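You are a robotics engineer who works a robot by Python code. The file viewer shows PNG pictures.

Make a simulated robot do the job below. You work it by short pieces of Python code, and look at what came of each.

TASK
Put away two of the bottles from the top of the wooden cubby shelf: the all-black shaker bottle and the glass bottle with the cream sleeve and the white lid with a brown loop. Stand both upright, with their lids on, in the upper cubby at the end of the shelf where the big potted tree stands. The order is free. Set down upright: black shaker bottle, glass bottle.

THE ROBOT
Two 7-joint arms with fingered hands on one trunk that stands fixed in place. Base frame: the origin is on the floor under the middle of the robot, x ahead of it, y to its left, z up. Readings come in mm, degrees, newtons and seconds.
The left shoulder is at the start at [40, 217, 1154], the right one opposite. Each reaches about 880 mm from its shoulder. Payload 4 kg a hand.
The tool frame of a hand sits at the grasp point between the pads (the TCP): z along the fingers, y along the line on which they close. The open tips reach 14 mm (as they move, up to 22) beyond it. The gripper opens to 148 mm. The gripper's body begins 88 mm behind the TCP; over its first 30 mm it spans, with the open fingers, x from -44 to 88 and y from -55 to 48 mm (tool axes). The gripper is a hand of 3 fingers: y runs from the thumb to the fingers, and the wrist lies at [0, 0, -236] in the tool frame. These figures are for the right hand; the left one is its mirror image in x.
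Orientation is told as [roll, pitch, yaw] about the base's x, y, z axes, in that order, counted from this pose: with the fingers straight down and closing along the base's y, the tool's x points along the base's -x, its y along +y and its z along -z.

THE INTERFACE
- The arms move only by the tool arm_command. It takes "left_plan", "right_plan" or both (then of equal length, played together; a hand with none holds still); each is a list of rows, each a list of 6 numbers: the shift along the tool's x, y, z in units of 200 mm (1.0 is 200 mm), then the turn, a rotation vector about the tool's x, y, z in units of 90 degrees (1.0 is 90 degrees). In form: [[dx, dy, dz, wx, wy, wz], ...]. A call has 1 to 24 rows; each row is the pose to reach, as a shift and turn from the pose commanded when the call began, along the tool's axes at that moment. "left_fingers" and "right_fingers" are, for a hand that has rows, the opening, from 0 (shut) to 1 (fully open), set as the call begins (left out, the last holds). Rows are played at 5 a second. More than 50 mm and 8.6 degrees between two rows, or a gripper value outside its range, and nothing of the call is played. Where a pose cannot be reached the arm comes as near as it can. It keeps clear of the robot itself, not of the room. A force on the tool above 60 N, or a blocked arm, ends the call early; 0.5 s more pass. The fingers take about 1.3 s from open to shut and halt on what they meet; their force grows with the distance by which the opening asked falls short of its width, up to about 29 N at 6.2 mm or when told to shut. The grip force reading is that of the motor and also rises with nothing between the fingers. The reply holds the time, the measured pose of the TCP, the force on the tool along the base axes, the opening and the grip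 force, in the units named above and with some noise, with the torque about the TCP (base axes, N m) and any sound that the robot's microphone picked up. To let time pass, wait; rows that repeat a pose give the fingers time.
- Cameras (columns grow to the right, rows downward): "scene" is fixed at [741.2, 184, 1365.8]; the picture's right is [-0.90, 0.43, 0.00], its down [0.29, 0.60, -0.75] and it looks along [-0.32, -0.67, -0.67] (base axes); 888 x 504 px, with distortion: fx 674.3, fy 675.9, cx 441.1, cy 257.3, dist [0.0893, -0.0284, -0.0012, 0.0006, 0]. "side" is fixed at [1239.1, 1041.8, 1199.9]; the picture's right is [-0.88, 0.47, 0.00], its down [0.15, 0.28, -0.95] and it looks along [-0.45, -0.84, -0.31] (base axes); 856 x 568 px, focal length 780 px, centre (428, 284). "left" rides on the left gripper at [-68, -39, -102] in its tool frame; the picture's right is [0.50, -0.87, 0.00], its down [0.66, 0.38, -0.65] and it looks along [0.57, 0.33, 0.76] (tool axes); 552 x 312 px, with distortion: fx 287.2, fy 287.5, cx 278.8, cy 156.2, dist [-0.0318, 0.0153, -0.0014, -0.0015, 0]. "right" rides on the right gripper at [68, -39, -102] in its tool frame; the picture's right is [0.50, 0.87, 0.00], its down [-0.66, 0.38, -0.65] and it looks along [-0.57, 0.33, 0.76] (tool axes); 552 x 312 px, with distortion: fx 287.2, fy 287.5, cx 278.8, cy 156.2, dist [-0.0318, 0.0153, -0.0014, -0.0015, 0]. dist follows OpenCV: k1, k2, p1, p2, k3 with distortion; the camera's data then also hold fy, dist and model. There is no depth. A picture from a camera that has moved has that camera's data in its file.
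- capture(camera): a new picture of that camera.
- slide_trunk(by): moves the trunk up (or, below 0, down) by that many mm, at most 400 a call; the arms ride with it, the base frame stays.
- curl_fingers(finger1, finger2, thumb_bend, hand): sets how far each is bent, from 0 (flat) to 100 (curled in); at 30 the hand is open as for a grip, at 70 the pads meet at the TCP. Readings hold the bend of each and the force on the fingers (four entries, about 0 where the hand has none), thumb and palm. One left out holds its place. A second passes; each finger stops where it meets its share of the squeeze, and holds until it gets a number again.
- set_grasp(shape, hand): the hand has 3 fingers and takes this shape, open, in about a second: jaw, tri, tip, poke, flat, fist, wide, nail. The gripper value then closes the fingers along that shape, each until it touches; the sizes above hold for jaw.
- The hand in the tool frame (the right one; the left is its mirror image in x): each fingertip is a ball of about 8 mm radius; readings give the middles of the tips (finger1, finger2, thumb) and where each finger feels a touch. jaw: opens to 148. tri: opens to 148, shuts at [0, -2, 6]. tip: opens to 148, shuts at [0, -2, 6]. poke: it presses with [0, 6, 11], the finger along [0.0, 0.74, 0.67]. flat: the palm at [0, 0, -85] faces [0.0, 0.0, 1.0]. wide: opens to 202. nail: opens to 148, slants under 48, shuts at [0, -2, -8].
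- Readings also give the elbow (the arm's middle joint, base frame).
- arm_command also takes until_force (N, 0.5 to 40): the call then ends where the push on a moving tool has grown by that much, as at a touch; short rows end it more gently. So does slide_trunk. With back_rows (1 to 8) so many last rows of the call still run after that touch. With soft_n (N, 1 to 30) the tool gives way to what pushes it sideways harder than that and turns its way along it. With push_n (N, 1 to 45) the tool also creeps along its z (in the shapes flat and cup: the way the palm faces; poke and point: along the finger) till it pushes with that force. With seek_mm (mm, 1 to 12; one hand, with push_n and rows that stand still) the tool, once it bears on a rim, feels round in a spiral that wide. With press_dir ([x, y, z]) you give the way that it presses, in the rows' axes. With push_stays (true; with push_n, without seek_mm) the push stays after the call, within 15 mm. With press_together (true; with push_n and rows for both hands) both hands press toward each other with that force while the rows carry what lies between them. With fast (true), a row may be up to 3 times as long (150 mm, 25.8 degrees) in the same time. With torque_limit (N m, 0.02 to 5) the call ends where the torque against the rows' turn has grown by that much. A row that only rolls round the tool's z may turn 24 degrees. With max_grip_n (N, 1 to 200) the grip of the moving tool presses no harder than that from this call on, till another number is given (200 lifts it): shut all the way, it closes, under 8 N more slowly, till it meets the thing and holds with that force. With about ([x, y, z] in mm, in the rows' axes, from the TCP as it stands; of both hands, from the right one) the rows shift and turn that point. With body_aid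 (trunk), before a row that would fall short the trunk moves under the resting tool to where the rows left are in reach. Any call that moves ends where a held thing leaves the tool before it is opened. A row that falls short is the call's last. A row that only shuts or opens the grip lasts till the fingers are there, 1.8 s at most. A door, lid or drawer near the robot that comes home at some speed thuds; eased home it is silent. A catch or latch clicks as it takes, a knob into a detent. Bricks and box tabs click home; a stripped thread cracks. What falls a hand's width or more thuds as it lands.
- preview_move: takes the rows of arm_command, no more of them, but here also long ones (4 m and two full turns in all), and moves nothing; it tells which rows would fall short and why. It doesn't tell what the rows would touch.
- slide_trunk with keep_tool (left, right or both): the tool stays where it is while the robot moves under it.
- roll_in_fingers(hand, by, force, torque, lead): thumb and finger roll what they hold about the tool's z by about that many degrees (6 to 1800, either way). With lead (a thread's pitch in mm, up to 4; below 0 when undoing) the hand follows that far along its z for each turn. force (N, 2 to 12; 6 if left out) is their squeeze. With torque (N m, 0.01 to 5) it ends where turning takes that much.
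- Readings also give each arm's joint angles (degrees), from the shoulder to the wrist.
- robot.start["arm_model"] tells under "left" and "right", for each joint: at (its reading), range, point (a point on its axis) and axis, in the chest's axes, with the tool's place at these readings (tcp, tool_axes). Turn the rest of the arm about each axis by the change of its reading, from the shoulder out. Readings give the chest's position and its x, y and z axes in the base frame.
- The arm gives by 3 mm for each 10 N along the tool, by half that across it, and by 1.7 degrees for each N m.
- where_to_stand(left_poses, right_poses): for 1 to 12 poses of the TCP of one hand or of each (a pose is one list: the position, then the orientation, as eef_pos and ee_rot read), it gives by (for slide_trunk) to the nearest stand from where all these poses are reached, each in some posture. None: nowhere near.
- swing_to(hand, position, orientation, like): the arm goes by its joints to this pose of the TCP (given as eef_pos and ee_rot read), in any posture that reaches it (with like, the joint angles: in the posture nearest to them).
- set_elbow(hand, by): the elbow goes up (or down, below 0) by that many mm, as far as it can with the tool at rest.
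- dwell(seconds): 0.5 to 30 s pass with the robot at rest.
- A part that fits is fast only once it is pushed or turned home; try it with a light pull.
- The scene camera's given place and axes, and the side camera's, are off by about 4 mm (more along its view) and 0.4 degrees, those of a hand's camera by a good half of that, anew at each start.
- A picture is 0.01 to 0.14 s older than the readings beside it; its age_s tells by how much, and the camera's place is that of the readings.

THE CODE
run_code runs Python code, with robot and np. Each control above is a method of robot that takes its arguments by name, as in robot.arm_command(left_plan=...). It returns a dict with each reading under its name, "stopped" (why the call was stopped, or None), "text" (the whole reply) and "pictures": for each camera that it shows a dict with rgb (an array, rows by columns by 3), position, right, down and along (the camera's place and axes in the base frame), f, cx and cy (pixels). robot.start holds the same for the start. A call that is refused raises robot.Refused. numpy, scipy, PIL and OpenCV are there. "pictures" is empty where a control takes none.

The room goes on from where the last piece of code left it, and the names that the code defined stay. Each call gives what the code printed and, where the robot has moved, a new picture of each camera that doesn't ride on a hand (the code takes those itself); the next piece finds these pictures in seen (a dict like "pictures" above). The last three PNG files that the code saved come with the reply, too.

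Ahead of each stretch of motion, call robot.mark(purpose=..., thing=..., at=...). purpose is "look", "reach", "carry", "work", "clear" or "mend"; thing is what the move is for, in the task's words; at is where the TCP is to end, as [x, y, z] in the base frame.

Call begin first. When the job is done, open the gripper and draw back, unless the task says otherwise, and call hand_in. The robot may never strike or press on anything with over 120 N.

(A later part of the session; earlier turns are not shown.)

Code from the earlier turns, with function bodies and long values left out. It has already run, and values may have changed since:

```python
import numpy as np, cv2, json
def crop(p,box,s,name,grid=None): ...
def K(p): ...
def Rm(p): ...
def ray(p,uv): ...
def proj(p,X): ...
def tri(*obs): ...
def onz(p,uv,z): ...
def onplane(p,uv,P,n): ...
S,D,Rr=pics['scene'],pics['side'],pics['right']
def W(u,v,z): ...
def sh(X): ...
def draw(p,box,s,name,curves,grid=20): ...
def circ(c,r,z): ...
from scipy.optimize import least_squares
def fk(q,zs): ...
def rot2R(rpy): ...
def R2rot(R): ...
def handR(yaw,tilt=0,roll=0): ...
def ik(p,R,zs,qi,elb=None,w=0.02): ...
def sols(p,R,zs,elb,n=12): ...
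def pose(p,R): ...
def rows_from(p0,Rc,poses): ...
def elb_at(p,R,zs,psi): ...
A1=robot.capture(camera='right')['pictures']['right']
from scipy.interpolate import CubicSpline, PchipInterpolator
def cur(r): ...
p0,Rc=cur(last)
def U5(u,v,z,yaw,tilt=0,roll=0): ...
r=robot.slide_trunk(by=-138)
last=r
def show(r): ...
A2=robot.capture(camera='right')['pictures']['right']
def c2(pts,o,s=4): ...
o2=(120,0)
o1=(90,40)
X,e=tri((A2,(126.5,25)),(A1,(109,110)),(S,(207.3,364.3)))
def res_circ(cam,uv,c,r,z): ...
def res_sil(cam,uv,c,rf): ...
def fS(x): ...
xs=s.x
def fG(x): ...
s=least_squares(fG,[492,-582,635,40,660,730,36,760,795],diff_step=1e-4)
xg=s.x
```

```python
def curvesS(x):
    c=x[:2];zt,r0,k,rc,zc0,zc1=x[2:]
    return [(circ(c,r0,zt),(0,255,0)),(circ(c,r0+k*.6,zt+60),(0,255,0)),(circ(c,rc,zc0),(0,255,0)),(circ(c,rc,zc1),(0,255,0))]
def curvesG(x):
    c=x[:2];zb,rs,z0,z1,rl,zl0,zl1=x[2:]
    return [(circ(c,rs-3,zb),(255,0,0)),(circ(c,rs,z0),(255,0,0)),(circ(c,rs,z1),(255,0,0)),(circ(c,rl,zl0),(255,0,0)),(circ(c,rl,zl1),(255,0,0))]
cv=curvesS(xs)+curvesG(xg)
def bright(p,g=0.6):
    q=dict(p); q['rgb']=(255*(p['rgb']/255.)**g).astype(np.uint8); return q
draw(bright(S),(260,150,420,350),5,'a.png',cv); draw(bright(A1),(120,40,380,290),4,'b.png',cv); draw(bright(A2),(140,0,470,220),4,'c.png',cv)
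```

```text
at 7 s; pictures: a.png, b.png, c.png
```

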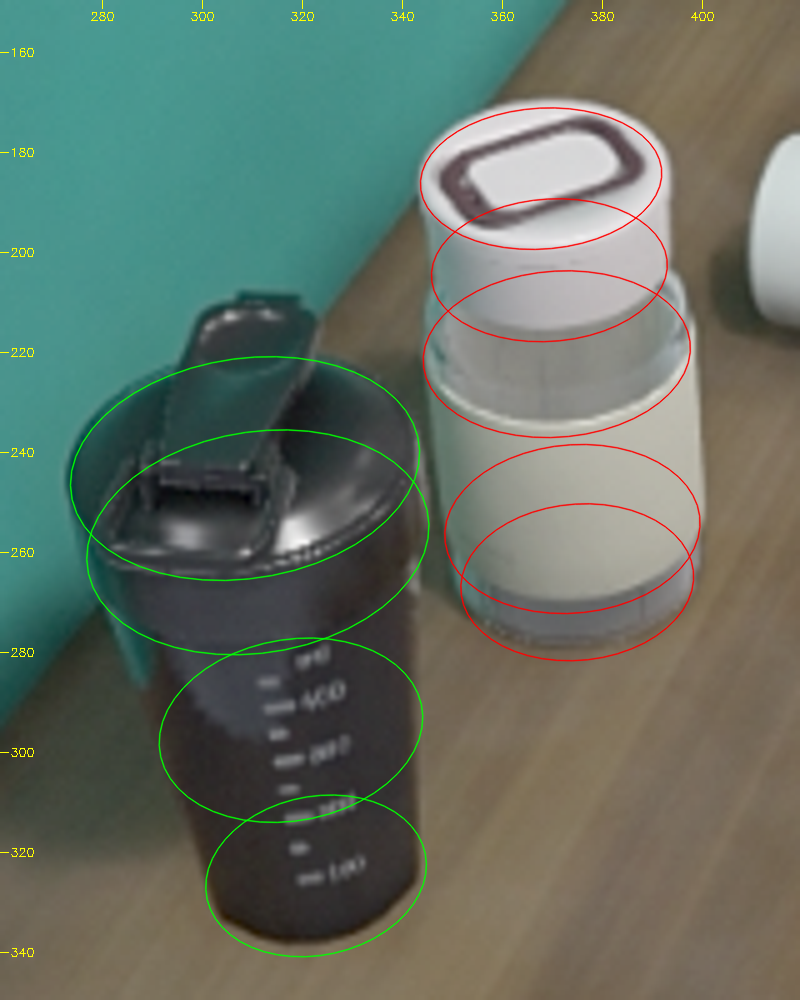

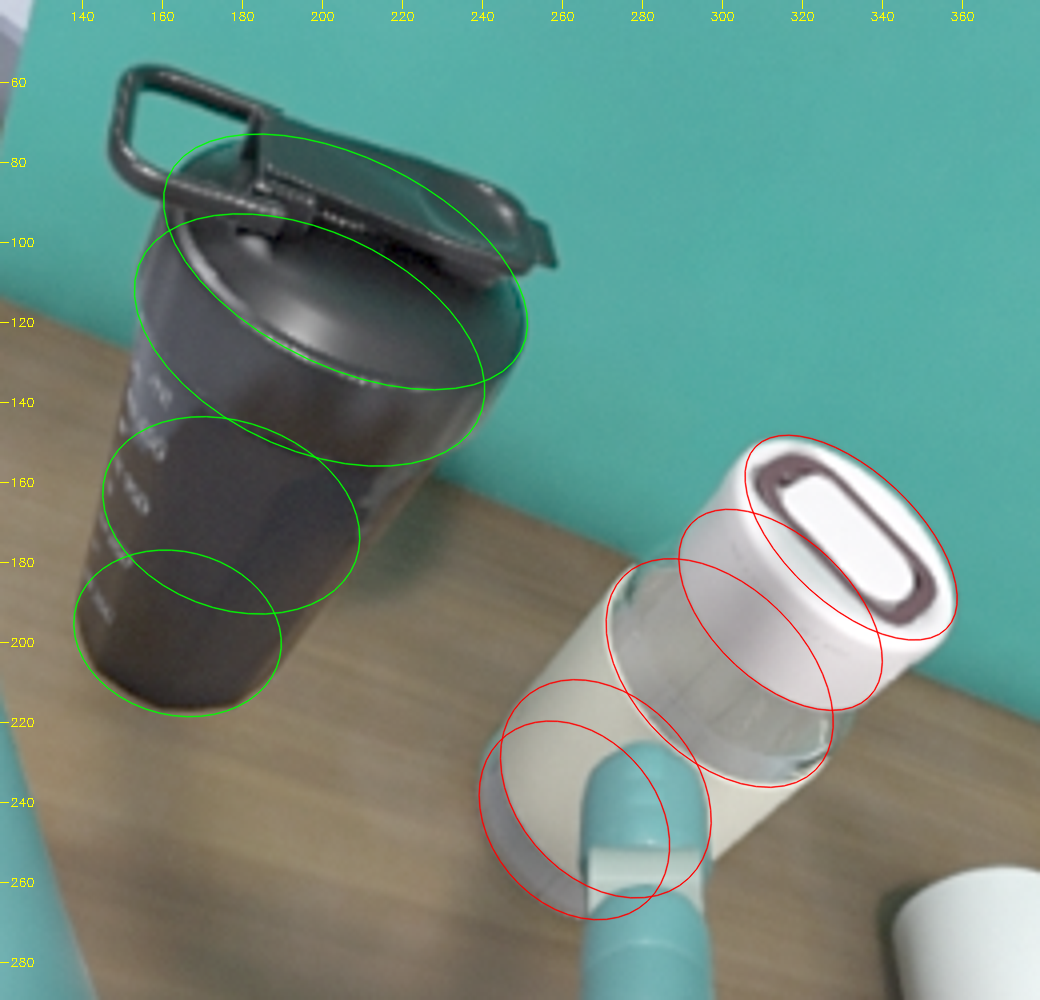

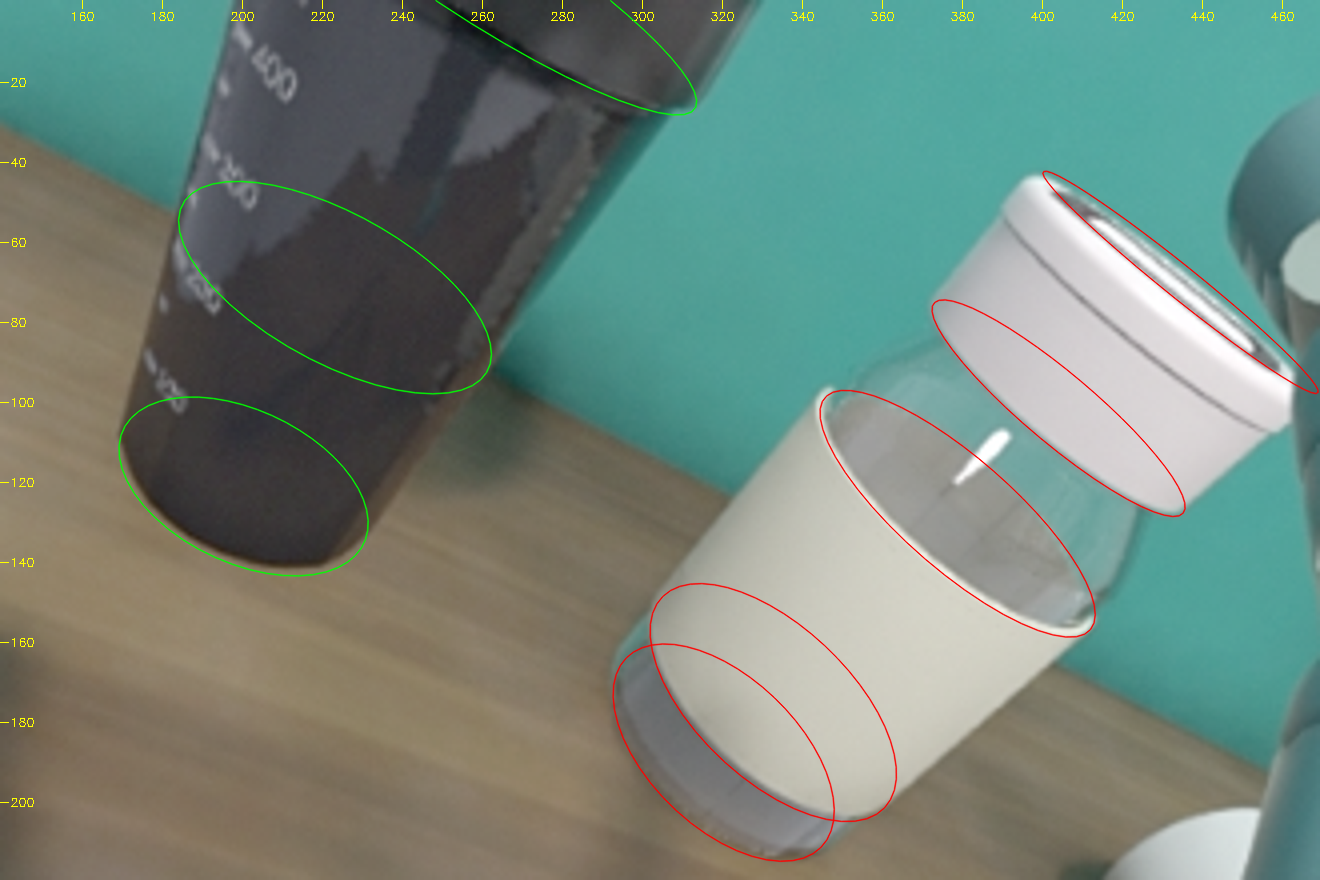

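```python
ZT=635.
def state(r):
    p,R=cur(r); yaw=np.degrees(np.arctan2(R[1,2],R[0,2])); tilt=-np.degrees(np.arcsin(R[2,2]))
    M=handR(yaw,tilt).T@R; roll=np.degrees(np.arctan2(M[1,0],M[0,0]))
    return np.array([*sh(p),yaw,tilt,roll])
def path(wps,n=None,vmax=42,a0=0.18,a1=0.25):
    wps=np.array(wps,float); sc=np.array([1,1,1,5,5,5.])
    s=np.r_[0,np.cumsum(np.linalg.norm(np.diff(wps,axis=0)*sc,axis=1))]
    f=PchipInterpolator(s,wps,axis=0); ss=np.linspace(0,s[-1],800); Q=f(ss)
    dl=np.maximum(np.linalg.norm(np.diff(Q[:,:3],axis=0),axis=1),np.linalg.norm(np.diff(Q[:,3:],axis=0),axis=1)*5.6); Ls=np.r_[0,np.cumsum(dl)]
    t=np.linspace(0,1,1000); v=np.minimum(1,np.minimum(0.3+0.7*t/a0,0.2+0.8*(1-t)/a1)); c=np.r_[0,np.cumsum(v[1:])]; c/=c[-1]
    if n is None: n=int(np.ceil(Ls[-1]/(vmax*v.mean())))
    li=np.interp(np.arange(1,n+1)/n,t,c)*Ls[-1]
    return f(np.interp(li,Ls,ss))
def mkrows(Q,r=None):
    p0,Rc=cur(r or last); return rows_from(p0,Rc,[U5(*q) for q in Q])
def go(Q,**kw):
    global last
    r=robot.arm_command(right_plan=mkrows(Q),**kw); last=r; show(r); return r
s0=state(last); print(s0)
goal=[133.5,258.5,ZT+95,-45,0,5.3]
Q=path([s0,[136,185,734,-45,0,4.3],[134,225,730.5,-45,0,5.3],goal],vmax=30,a1=0.5); print(Q)
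print(robot.preview_move(right_plan=mkrows(Q))['text'])
robot.mark(purpose='reach',thing='black shaker bottle',at=[float(x) for x in W(*goal[:3])])
go(Q)
A3=robot.capture(camera='right')['pictures']['right']
draw(bright(A3),(0,0,552,312),2,'r3.png',curvesS(xs)[:2]+curvesG(xg),50)
S3=robot.capture(camera='scene')['pictures']['scene']
crop(S3,(240,140,520,380),4,'s3.png',20)
```

```text
[144.  119.9 745.7 -45.    0.1   0.2]
[[141.6 135.1 742.2 -45.    0.1   1.4]
 [138.1 161.1 737.3 -45.    0.    3.2]
 [135.8 188.  733.7 -45.    0.    4.4]
 [134.3 214.2 731.  -45.    0.    5.2]
 [133.8 235.2 730.3 -45.    0.    5.3]
 [133.5 250.  730.  -45.    0.    5.3]
 [133.5 258.5 730.  -45.    0.    5.3]]
every row is in reach
right fingertips at the last pose, as now bent (base frame): [[567.0, -544.0, 797.0], [576.0, -535.0, 655.0], [658.0, -453.0, 737.0]]
t 8.4 stopped None uvz [131.8 259.6 727.6] yaw -45.2 tilt -0.2 roll 5.0
  force [-0.3, 0.4, -0.5]
  torque [0.02, 0.02, -0.04]
  width 147.8
  grip_force 0.0
  bend [30.0, 30.0, 30.0]
  finger forces [0.0, 0.0, 0.0, 0.0, 0.1, 0.1]
  fingertips [[70.6, 41.3, 5.8], [-71.2, 40.3, 6.5], [0.4, -82.2, 5.2]]
  joint angles [30.0, 47.3, -51.7, 91.3, -10.7, -95.0, -135.8]
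  elbow [190.5, -470.9, 798.7] [394.1 -53.5 798.7] chest [4.9, -2.1, 1016.9]
at 8 s; pictures: scene, side, r3.png, s3.png
```

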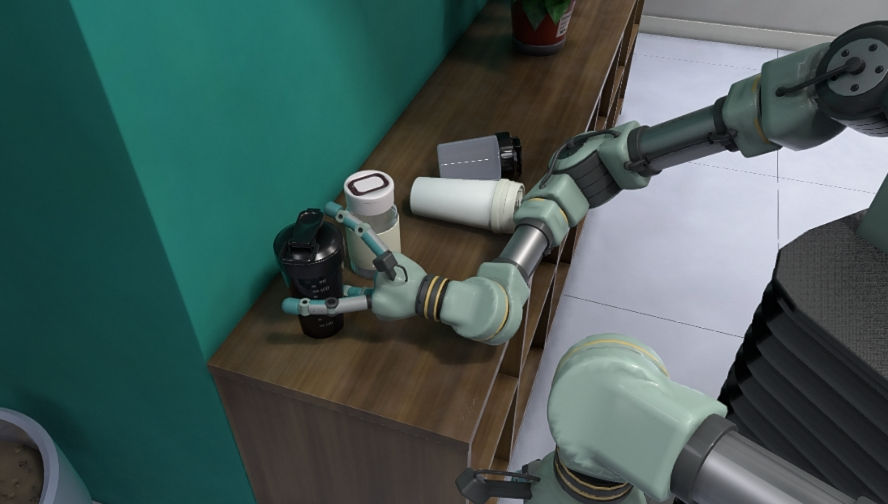

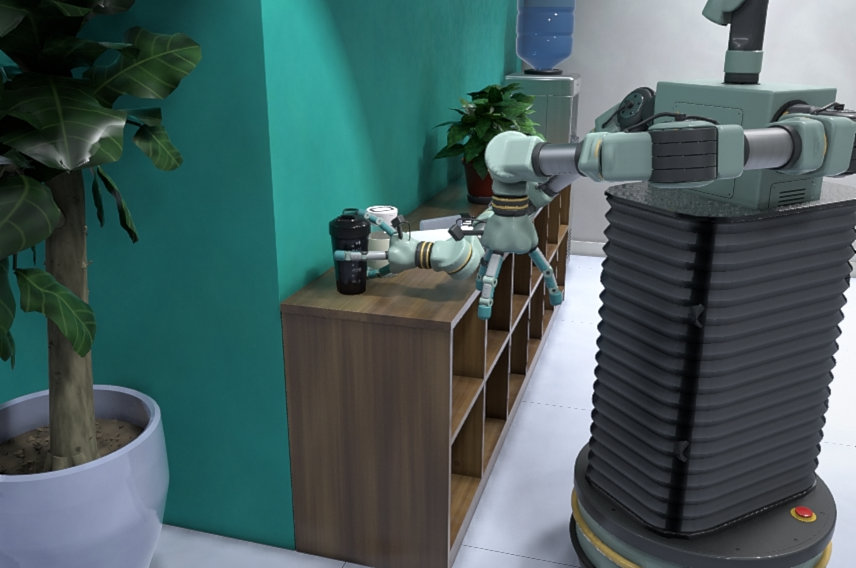

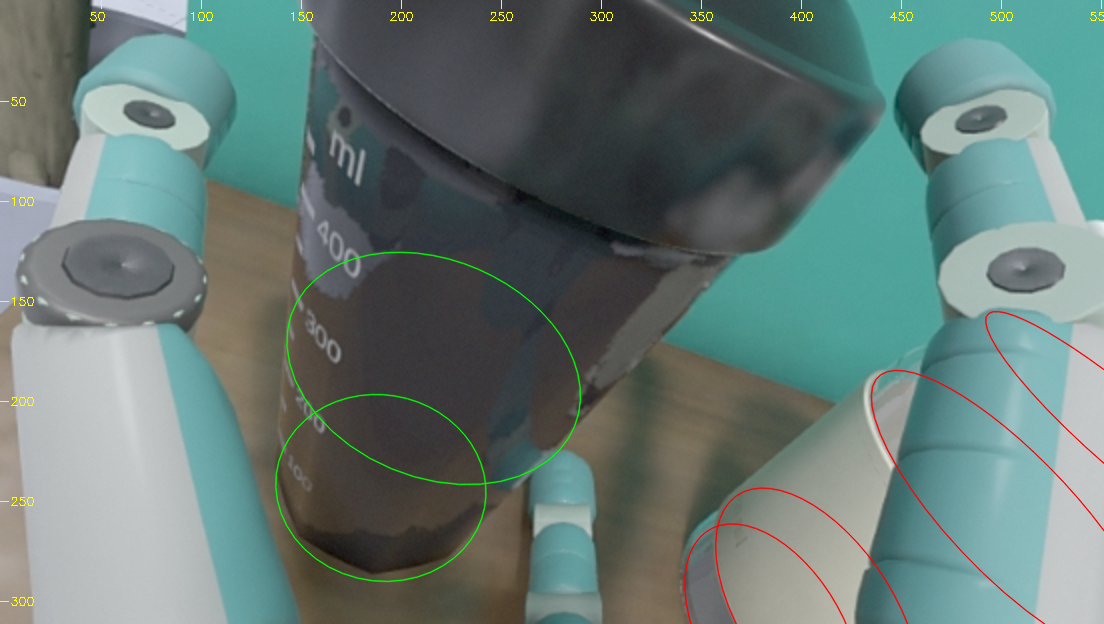

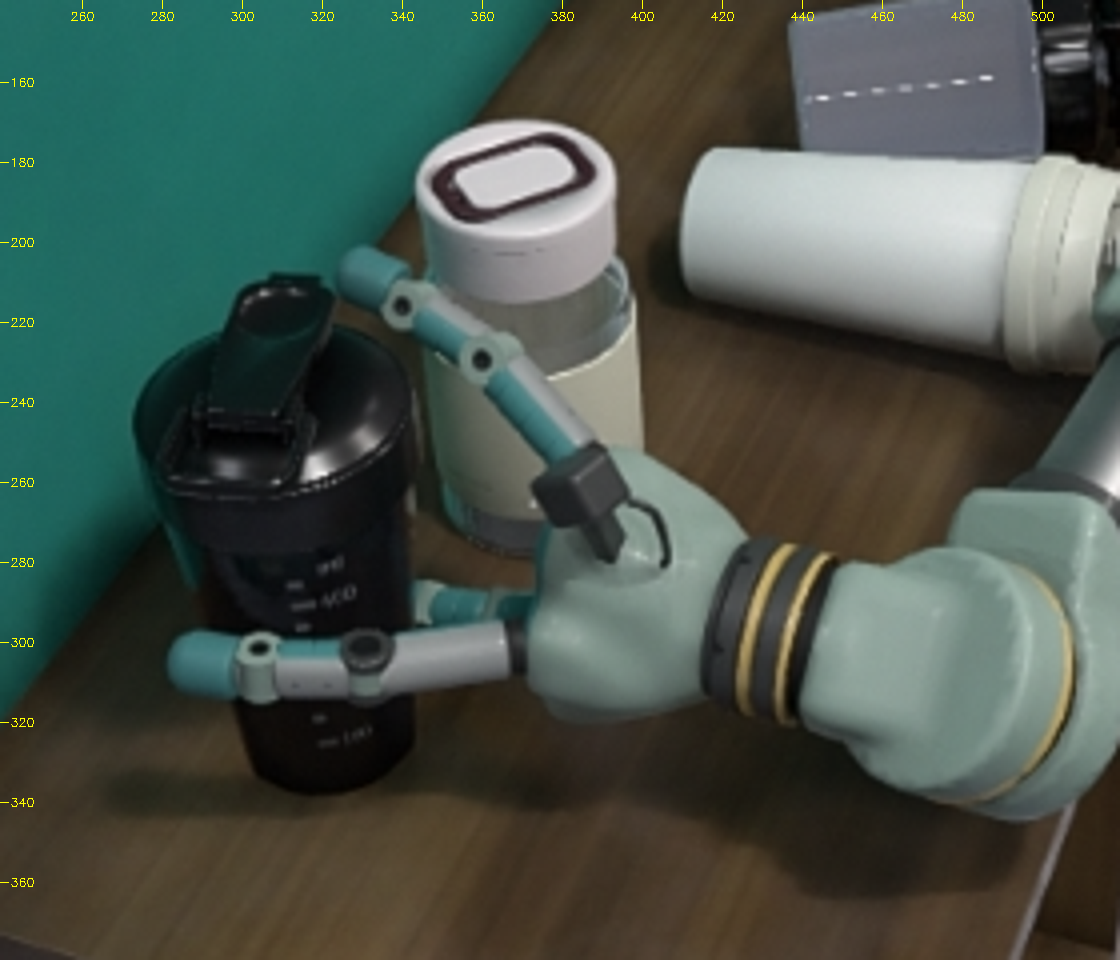

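```python
CMD=(W(132.5,258.6,728.3),handR(-45,-0.1,5.1))
def mkrows(Q): return rows_from(CMD[0],CMD[1],[U5(*q) for q in Q])
def cmdstate():
    return state({'right_eef_pos':CMD[0],'right_ee_rot':R2rot(CMD[1])})
def go(Q,**kw):
    global last,CMD
    r=robot.arm_command(right_plan=mkrows(Q),**kw); last=r; show(r)
    CMD=U5(*Q[-1]) if not r['stopped'] else cur(r)
    return r
r=robot.arm_command(right_plan=[[0,0,0,0,0,0]],right_fingers=0.0,max_grip_n=18); last=r; show(r); print(r['text'][-300:])
A4=robot.capture(camera='right')['pictures']['right']
draw(bright(A4),(0,0,552,312),2,'r4.png',curvesS(xs)[:2],50)
S4=robot.capture(camera='scene')['pictures']['scene']
crop(S4,(240,140,520,380),4,'s4.png',20)
```

```text
t 10.8 stopped None uvz [132.1 259.6 727.5] yaw -45.1 tilt -0.2 roll 5.0
  force [0.2, -0.3, 0.5]
  torque [-0.05, -0.02, -0.03]
  width 107.3
  grip_force 0.2
  bend [40.0, 44.0, 39.0]
  finger forces [0.0, 0.5, 0.1, 0.0, 0.4, 0.0]
  fingertips [[53.3, 32.7, 6.0], [-46.7, 28.1, 6.5], [-0.1, -67.5, 5.7]]
  joint angles [30.0, 47.3, -51.7, 91.3, -10.7, -95.0, -135.9]
  elbow [190.5, -470.9, 798.7] [394.1 -53.5 798.7] chest [4.9, -2.1, 1016.9]
47.3, -51.7, 91.3, -10.7, -95.0, -135.9]
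right_elbow: [190.5, -470.9, 798.7]
right joints allow a turn about the tool's z of: [280.0, -90.0]
trunk travel left (down, up): [-187.0, 319.0]
chest position: [4.9, -2.1, 1016.9]
chest axes: [[1.0, 0.0, -0.0045], [0.0, 1.0, 0.0016], [0.0045, -0.0016, 1.0]]
at 11 s; pictures: scene, side, r4.png, s4.png
```

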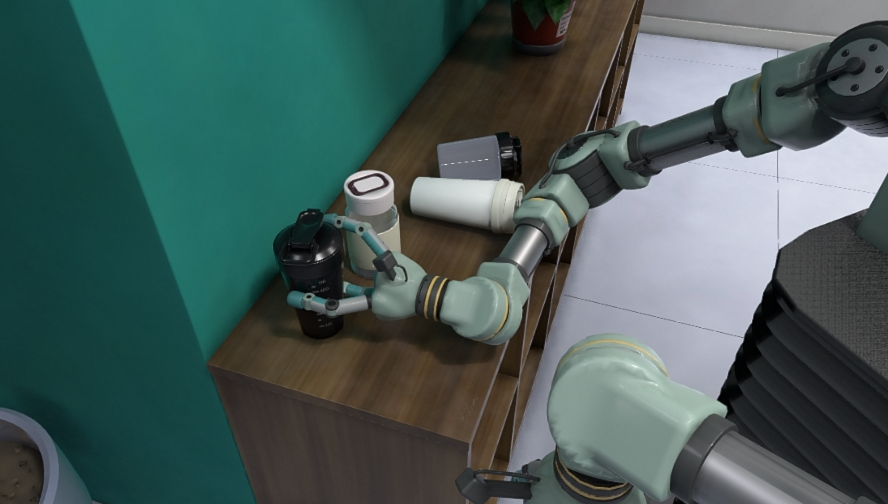

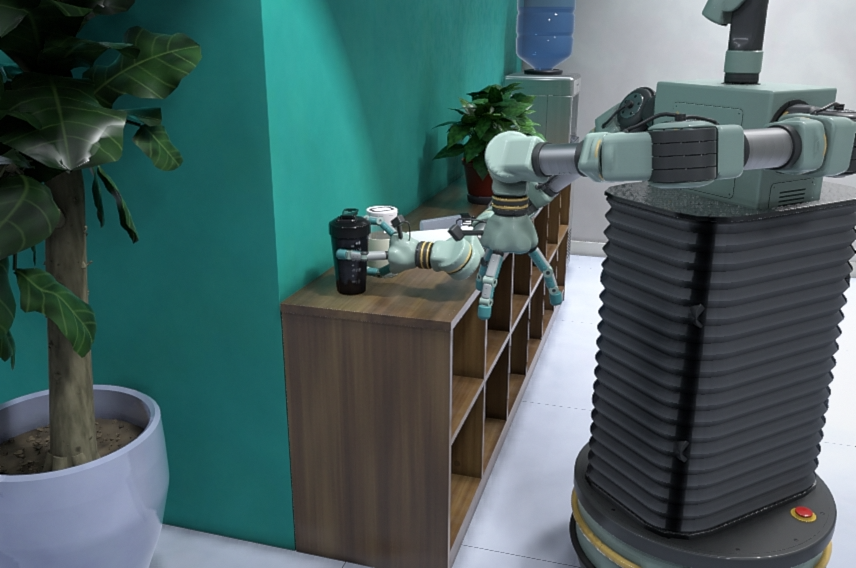

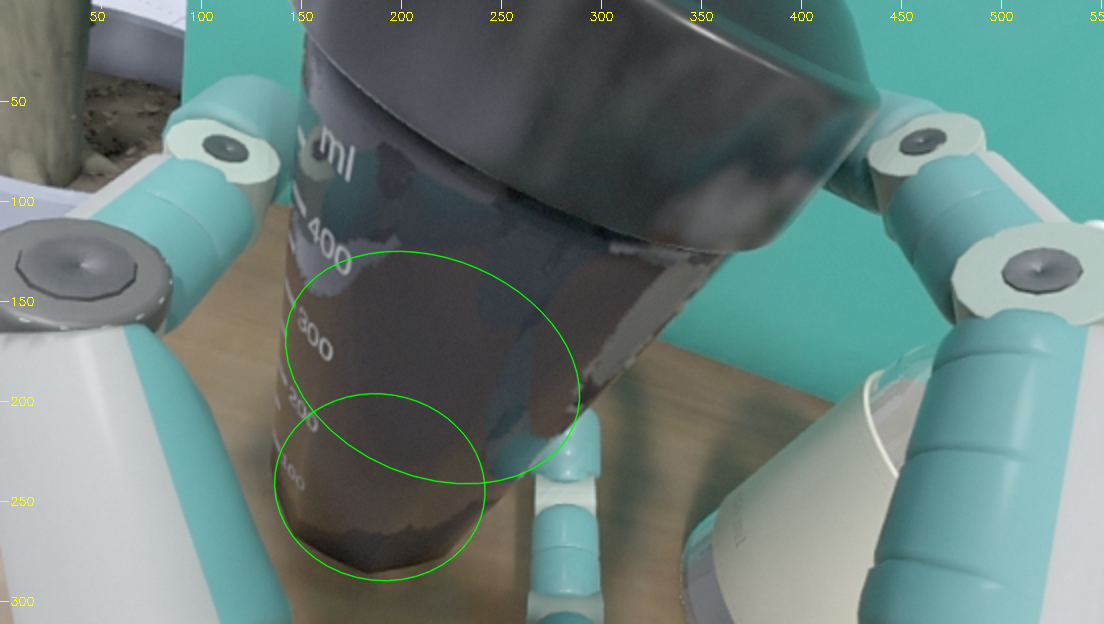

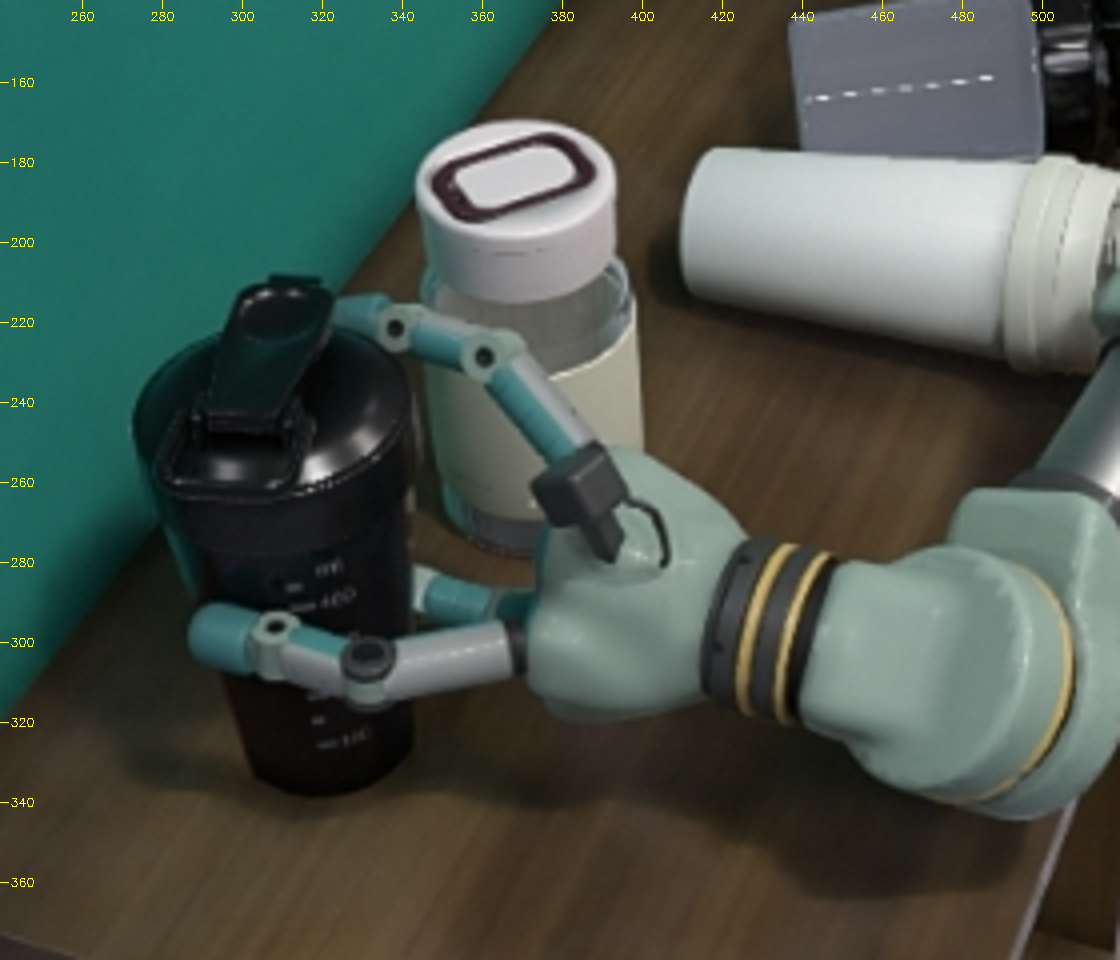

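```python
r=robot.capture(camera='right'); print(r['text'])
```

```text
taken
at 11 s; pictures: none, as the robot has not moved
```

```python
r=robot.dwell(seconds=0.8); last=r; show(r)
```

```text
t 11.6 stopped None uvz [131.9 259.6 727.4] yaw -45.1 tilt -0.2 roll 5.0
  force [-0.6, -0.1, -0.2]
  torque [-0.06, 0.03, 0.0]
  width 104.0
  grip_force 0.1
  bend [40.0, 47.0, 39.0]
  finger forces [0.0, 1.4, 0.1, 0.0, 1.1, 0.0]
  fingertips [[53.3, 32.7, 6.0], [-42.9, 26.4, 5.9], [-0.2, -68.0, 5.3]]
  joint angles [30.0, 47.3, -51.7, 91.3, -10.7, -95.0, -135.9]
  elbow [190.5, -470.9, 798.7] [394.1 -53.5 798.7] chest [4.9, -2.1, 1016.9]
at 12 s; pictures: scene, side
```

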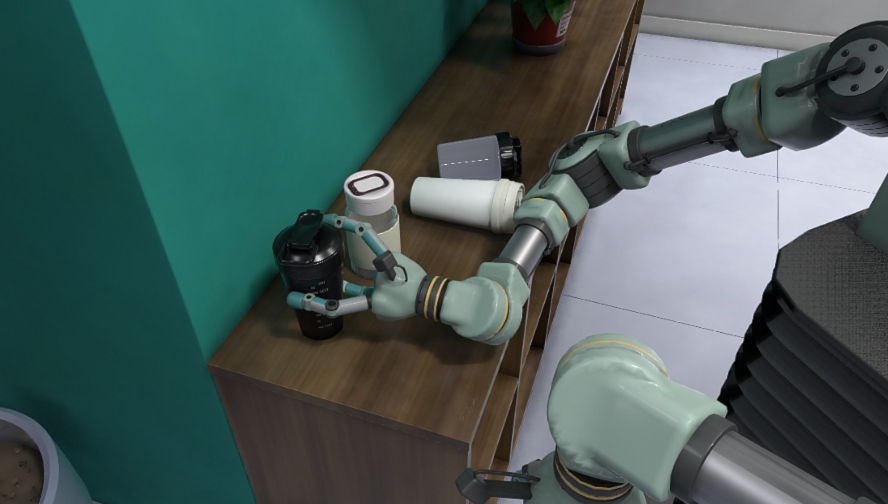

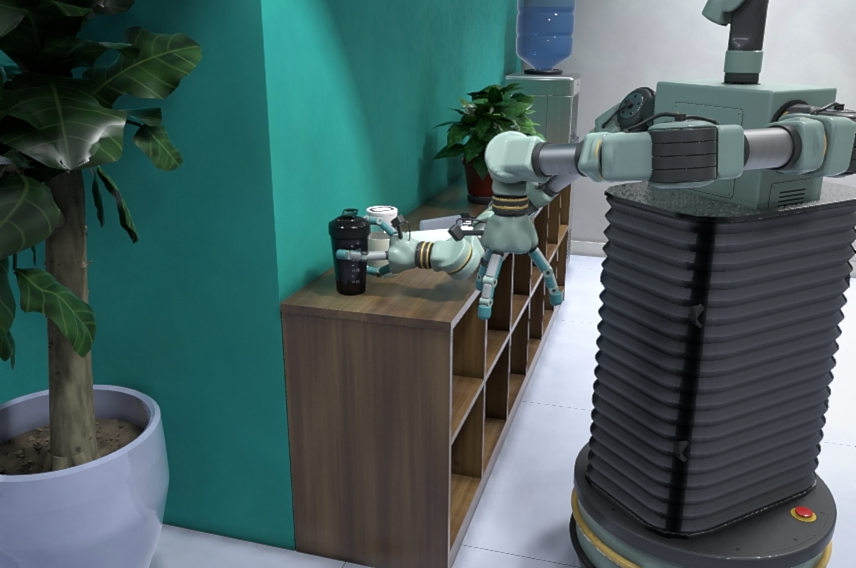

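```python
print(r['text'])
A5=robot.capture(camera='right')['pictures']['right']
draw(bright(A5),(0,0,552,312),2,'r5.png',curvesS(xs)[:2],50)
S5=robot.capture(camera='scene')['pictures']['scene']
draw(bright(S5),(250,170,430,350),6,'s5.png',curvesS(xs))
D5=robot.capture(camera='side')['pictures']['side']
draw(bright(D5),(315,195,435,305),8,'d5.png',curvesS(xs))
```

```text
time_s: 11.6
left_eef_pos: [521.8, -13.1, 754.4]
left_ee_rot: [0.1, 0.2, 0.2]
left_force: [0.3, 0.1, -0.2]
left_mean force: [-0.24, 0.08, 0.09]
left_torque: [-0.02, 0.0, 0.04]
left_width: 148.1
left_grip_force: 0.1
left_shape: jaw
left_bend: [30.0, 30.0, 30.0]
left_finger forces: [0.1, 0.0, 0.0, 0.1, 0.1, 0.0]
left_fingertips: [[-70.9, 40.7, 6.1], [71.1, 40.6, 6.0], [-0.1, -82.1, 6.2]]
left_joint angles: [92.6, 8.5, -98.7, 81.3, -116.5, 98.7, -47.7]
left_elbow: [405.5, 241.9, 1027.6]
right_eef_pos: [597.3, -506.9, 727.4]
right_ee_rot: [-92.0, 85.0, 42.9]
right_force: [-0.6, -0.1, -0.2]
right_mean force: [-0.21, -0.29, -0.11]
right_torque: [-0.06, 0.03, 0.0]
right_width: 104.0
right_grip_force: 0.1
right_shape: jaw
right_bend: [40.0, 47.0, 39.0]
right_finger forces: [0.0, 1.4, 0.1, 0.0, 1.1, 0.0]
right_fingertips: [[53.3, 32.7, 6.0], [-42.9, 26.4, 5.9], [-0.2, -68.0, 5.3]]
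right_touch: [-, [-43.2, 19.1, 5.2], [0.9, -61.9, 0.8]]
right_joint angles: [30.0, 47.3, -51.7, 91.3, -10.7, -95.0, -135.9]
right_elbow: [190.5, -470.9, 798.7]
trunk travel left (down, up): [-187.0, 319.0]
chest position: [4.9, -2.1, 1016.9]
chest axes: [[1.0, 0.0, -0.0046], [0.0, 1.0, 0.0017], [0.0046, -0.0017, 1.0]]
at 12 s; pictures: r5.png, s5.png, d5.png
```

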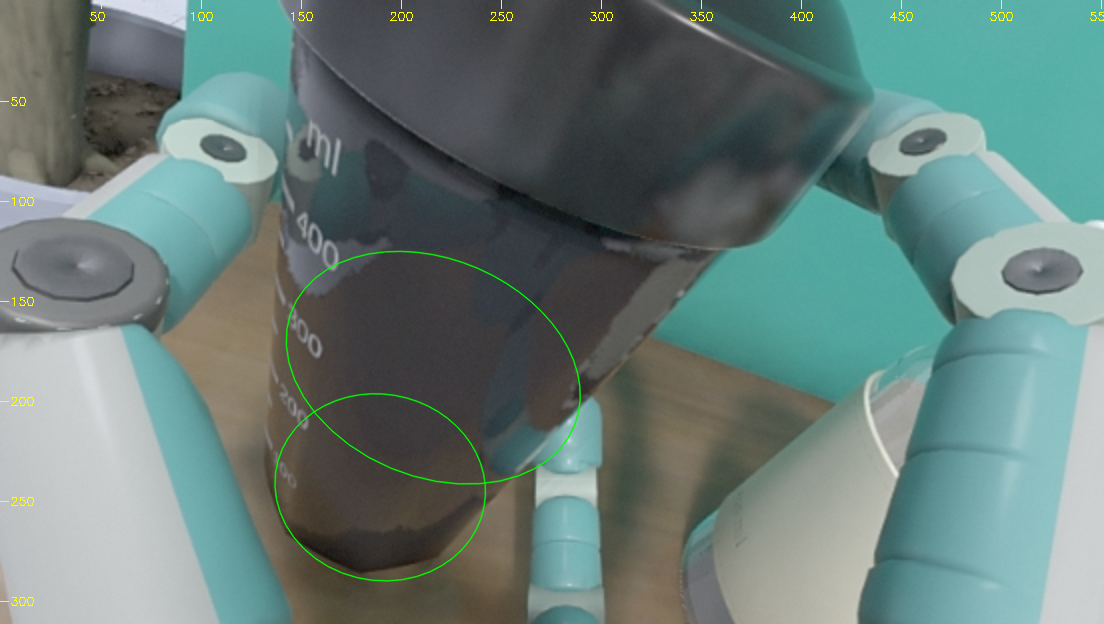

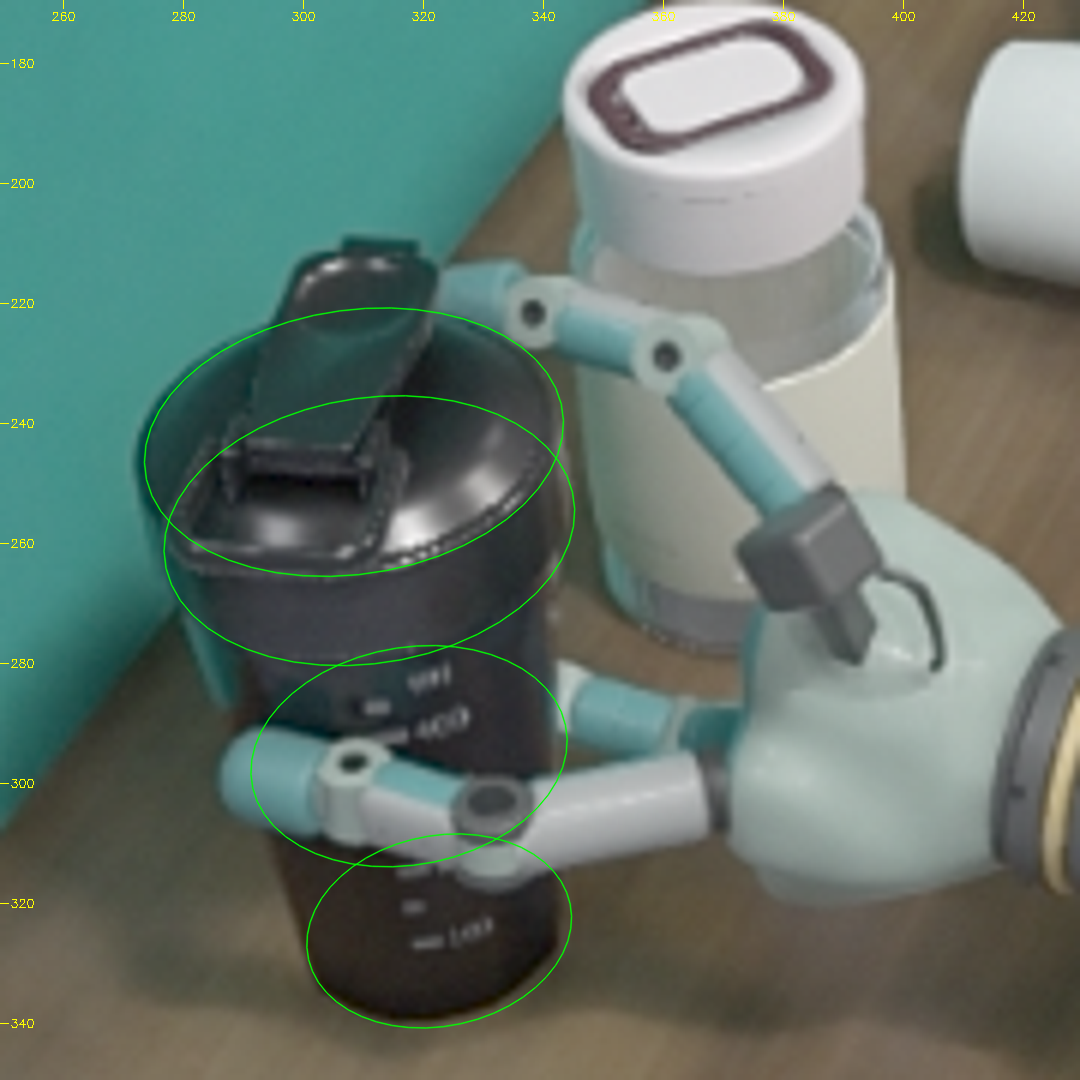

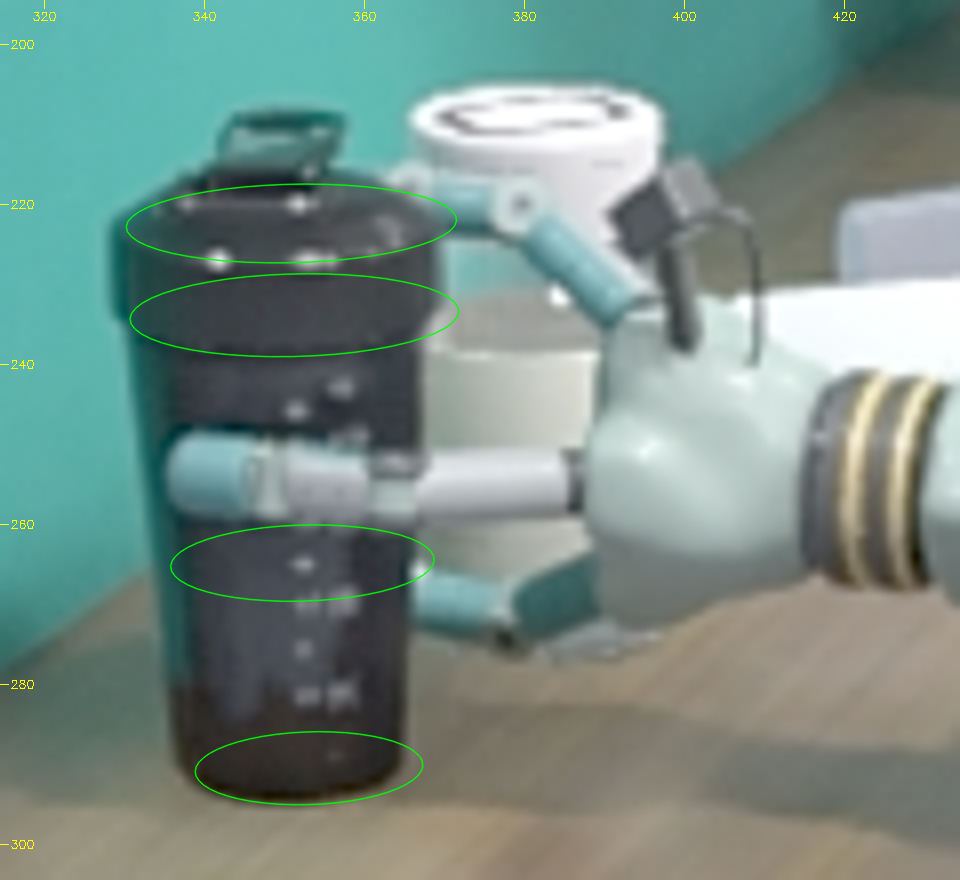

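```python
r=robot.dwell(seconds=1.0); last=r; show(r); print(r.get('right_touch'))
A5=robot.capture(camera='right')['pictures']['right']
draw(bright(A5),(0,0,552,312),2,'r5.png',curvesS(xs)[:2],50)
```

```text
t 12.6 stopped None uvz [131.9 259.6 727.4] yaw -45.3 tilt -0.2 roll 4.9
  force [-1.0, -0.1, 0.0]
  torque [-0.05, 0.02, -0.01]
  width 101.2
  grip_force 0.0
  bend [40.0, 49.0, 39.0]
  finger forces [0.1, 2.0, 0.1, 0.0, 1.7, 0.0]
  fingertips [[53.3, 32.7, 6.0], [-40.4, 23.9, 6.9], [-0.2, -68.6, 5.8]]
  joint angles [30.0, 47.3, -51.7, 91.3, -10.7, -95.0, -135.9]
  elbow [190.5, -470.9, 798.7] [394.1 -53.5 798.7] chest [5.0, -2.1, 1016.9]
[None, [-40.9, 18.1, 3.6], [1.5, -62.4, -0.1]]
at 13 s; pictures: scene, side, r5.png
```

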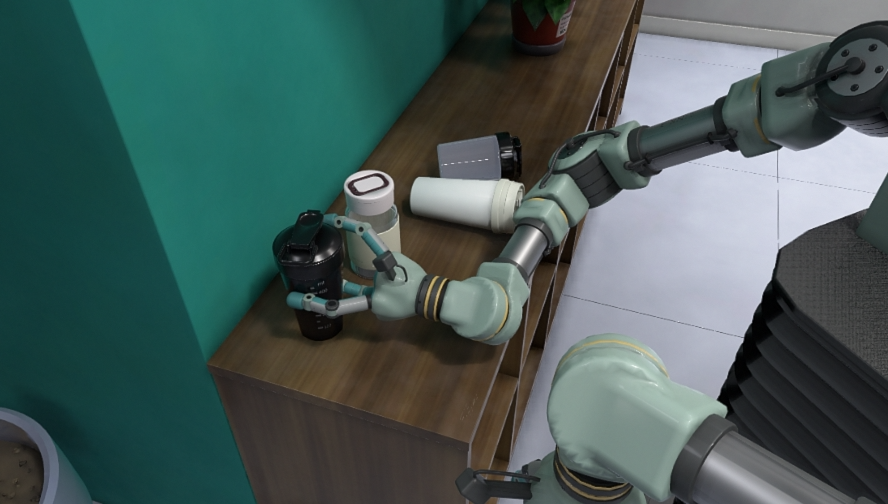

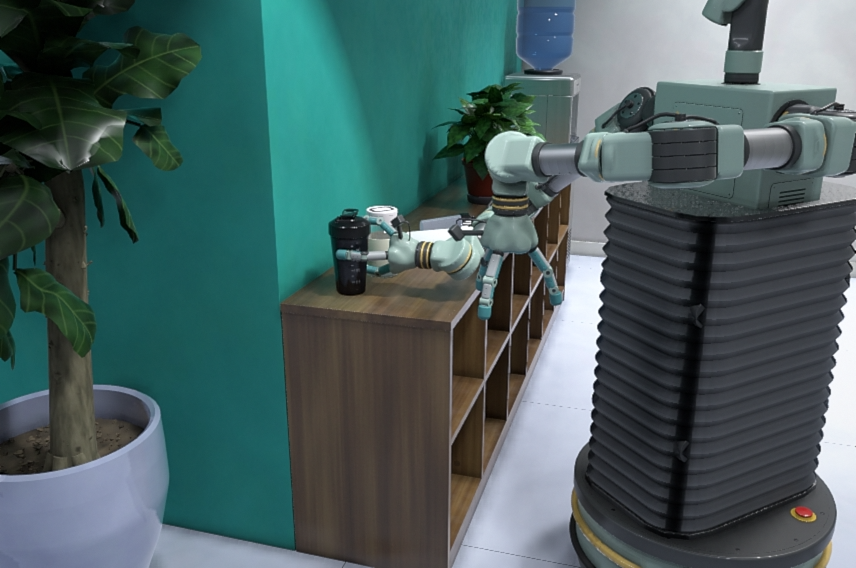

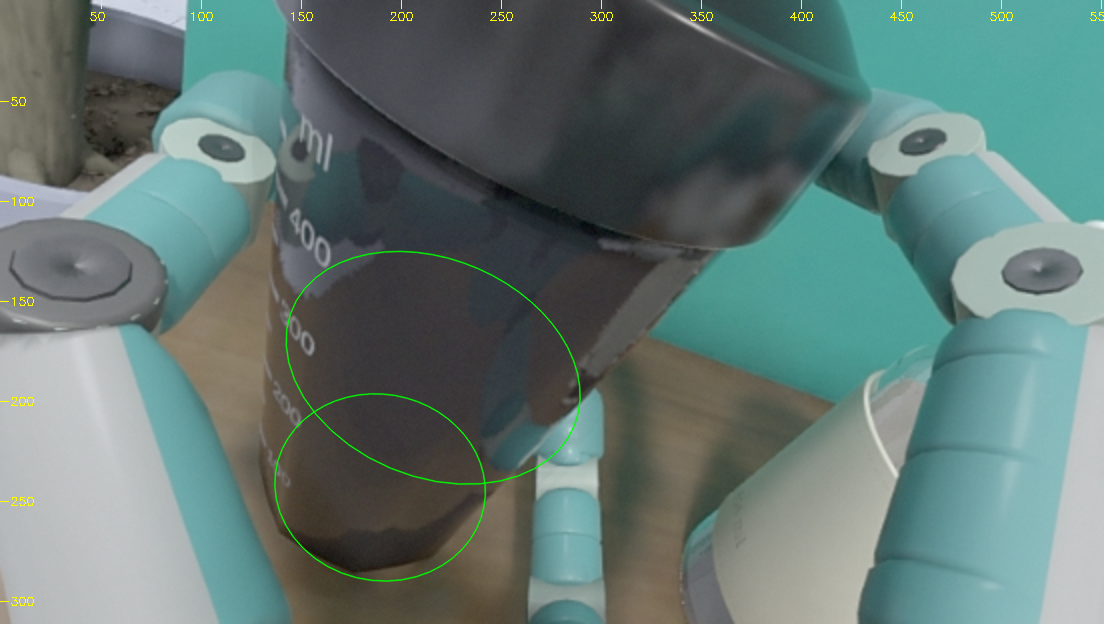

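```python
r=robot.curl_fingers(finger1=62,finger2=62,thumb_bend=62,hand='right'); last=r; show(r); print(r.get('right_touch'))
A5=robot.capture(camera='right')['pictures']['right']
draw(bright(A5),(0,0,552,312),2,'r5.png',curvesS(xs)[:2],50)
S5=robot.capture(camera='scene')['pictures']['scene']
draw(bright(S5),(250,170,430,350),6,'s5.png',curvesS(xs))
```

```text
t 13.5 stopped None uvz [133.1 258.2 729.3] yaw -45.3 tilt -0.1 roll 4.9
  force [-0.6, 0.6, 2.1]
  torque [-0.01, 0.02, -0.03]
  width 91.6
  grip_force 11.0
  bend [43.0, 49.0, 44.0]
  finger forces [5.3, 5.7, 0.0, 0.1, 11.2, 0.0]
  fingertips [[49.4, 30.8, 6.9], [-37.4, 25.1, 8.3], [0.9, -63.8, 8.1]]
  joint angles [30.1, 47.3, -51.7, 91.4, -10.5, -95.0, -136.0]
  elbow [190.5, -470.9, 798.7] [394.1 -53.5 798.7] chest [4.6, -1.8, 1016.9]
[[48.9, 25.7, 4.4], [-39.5, 20.9, 6.1], [0.9, -59.0, 1.1]]
at 14 s; pictures: scene, side, r5.png, s5.png
```

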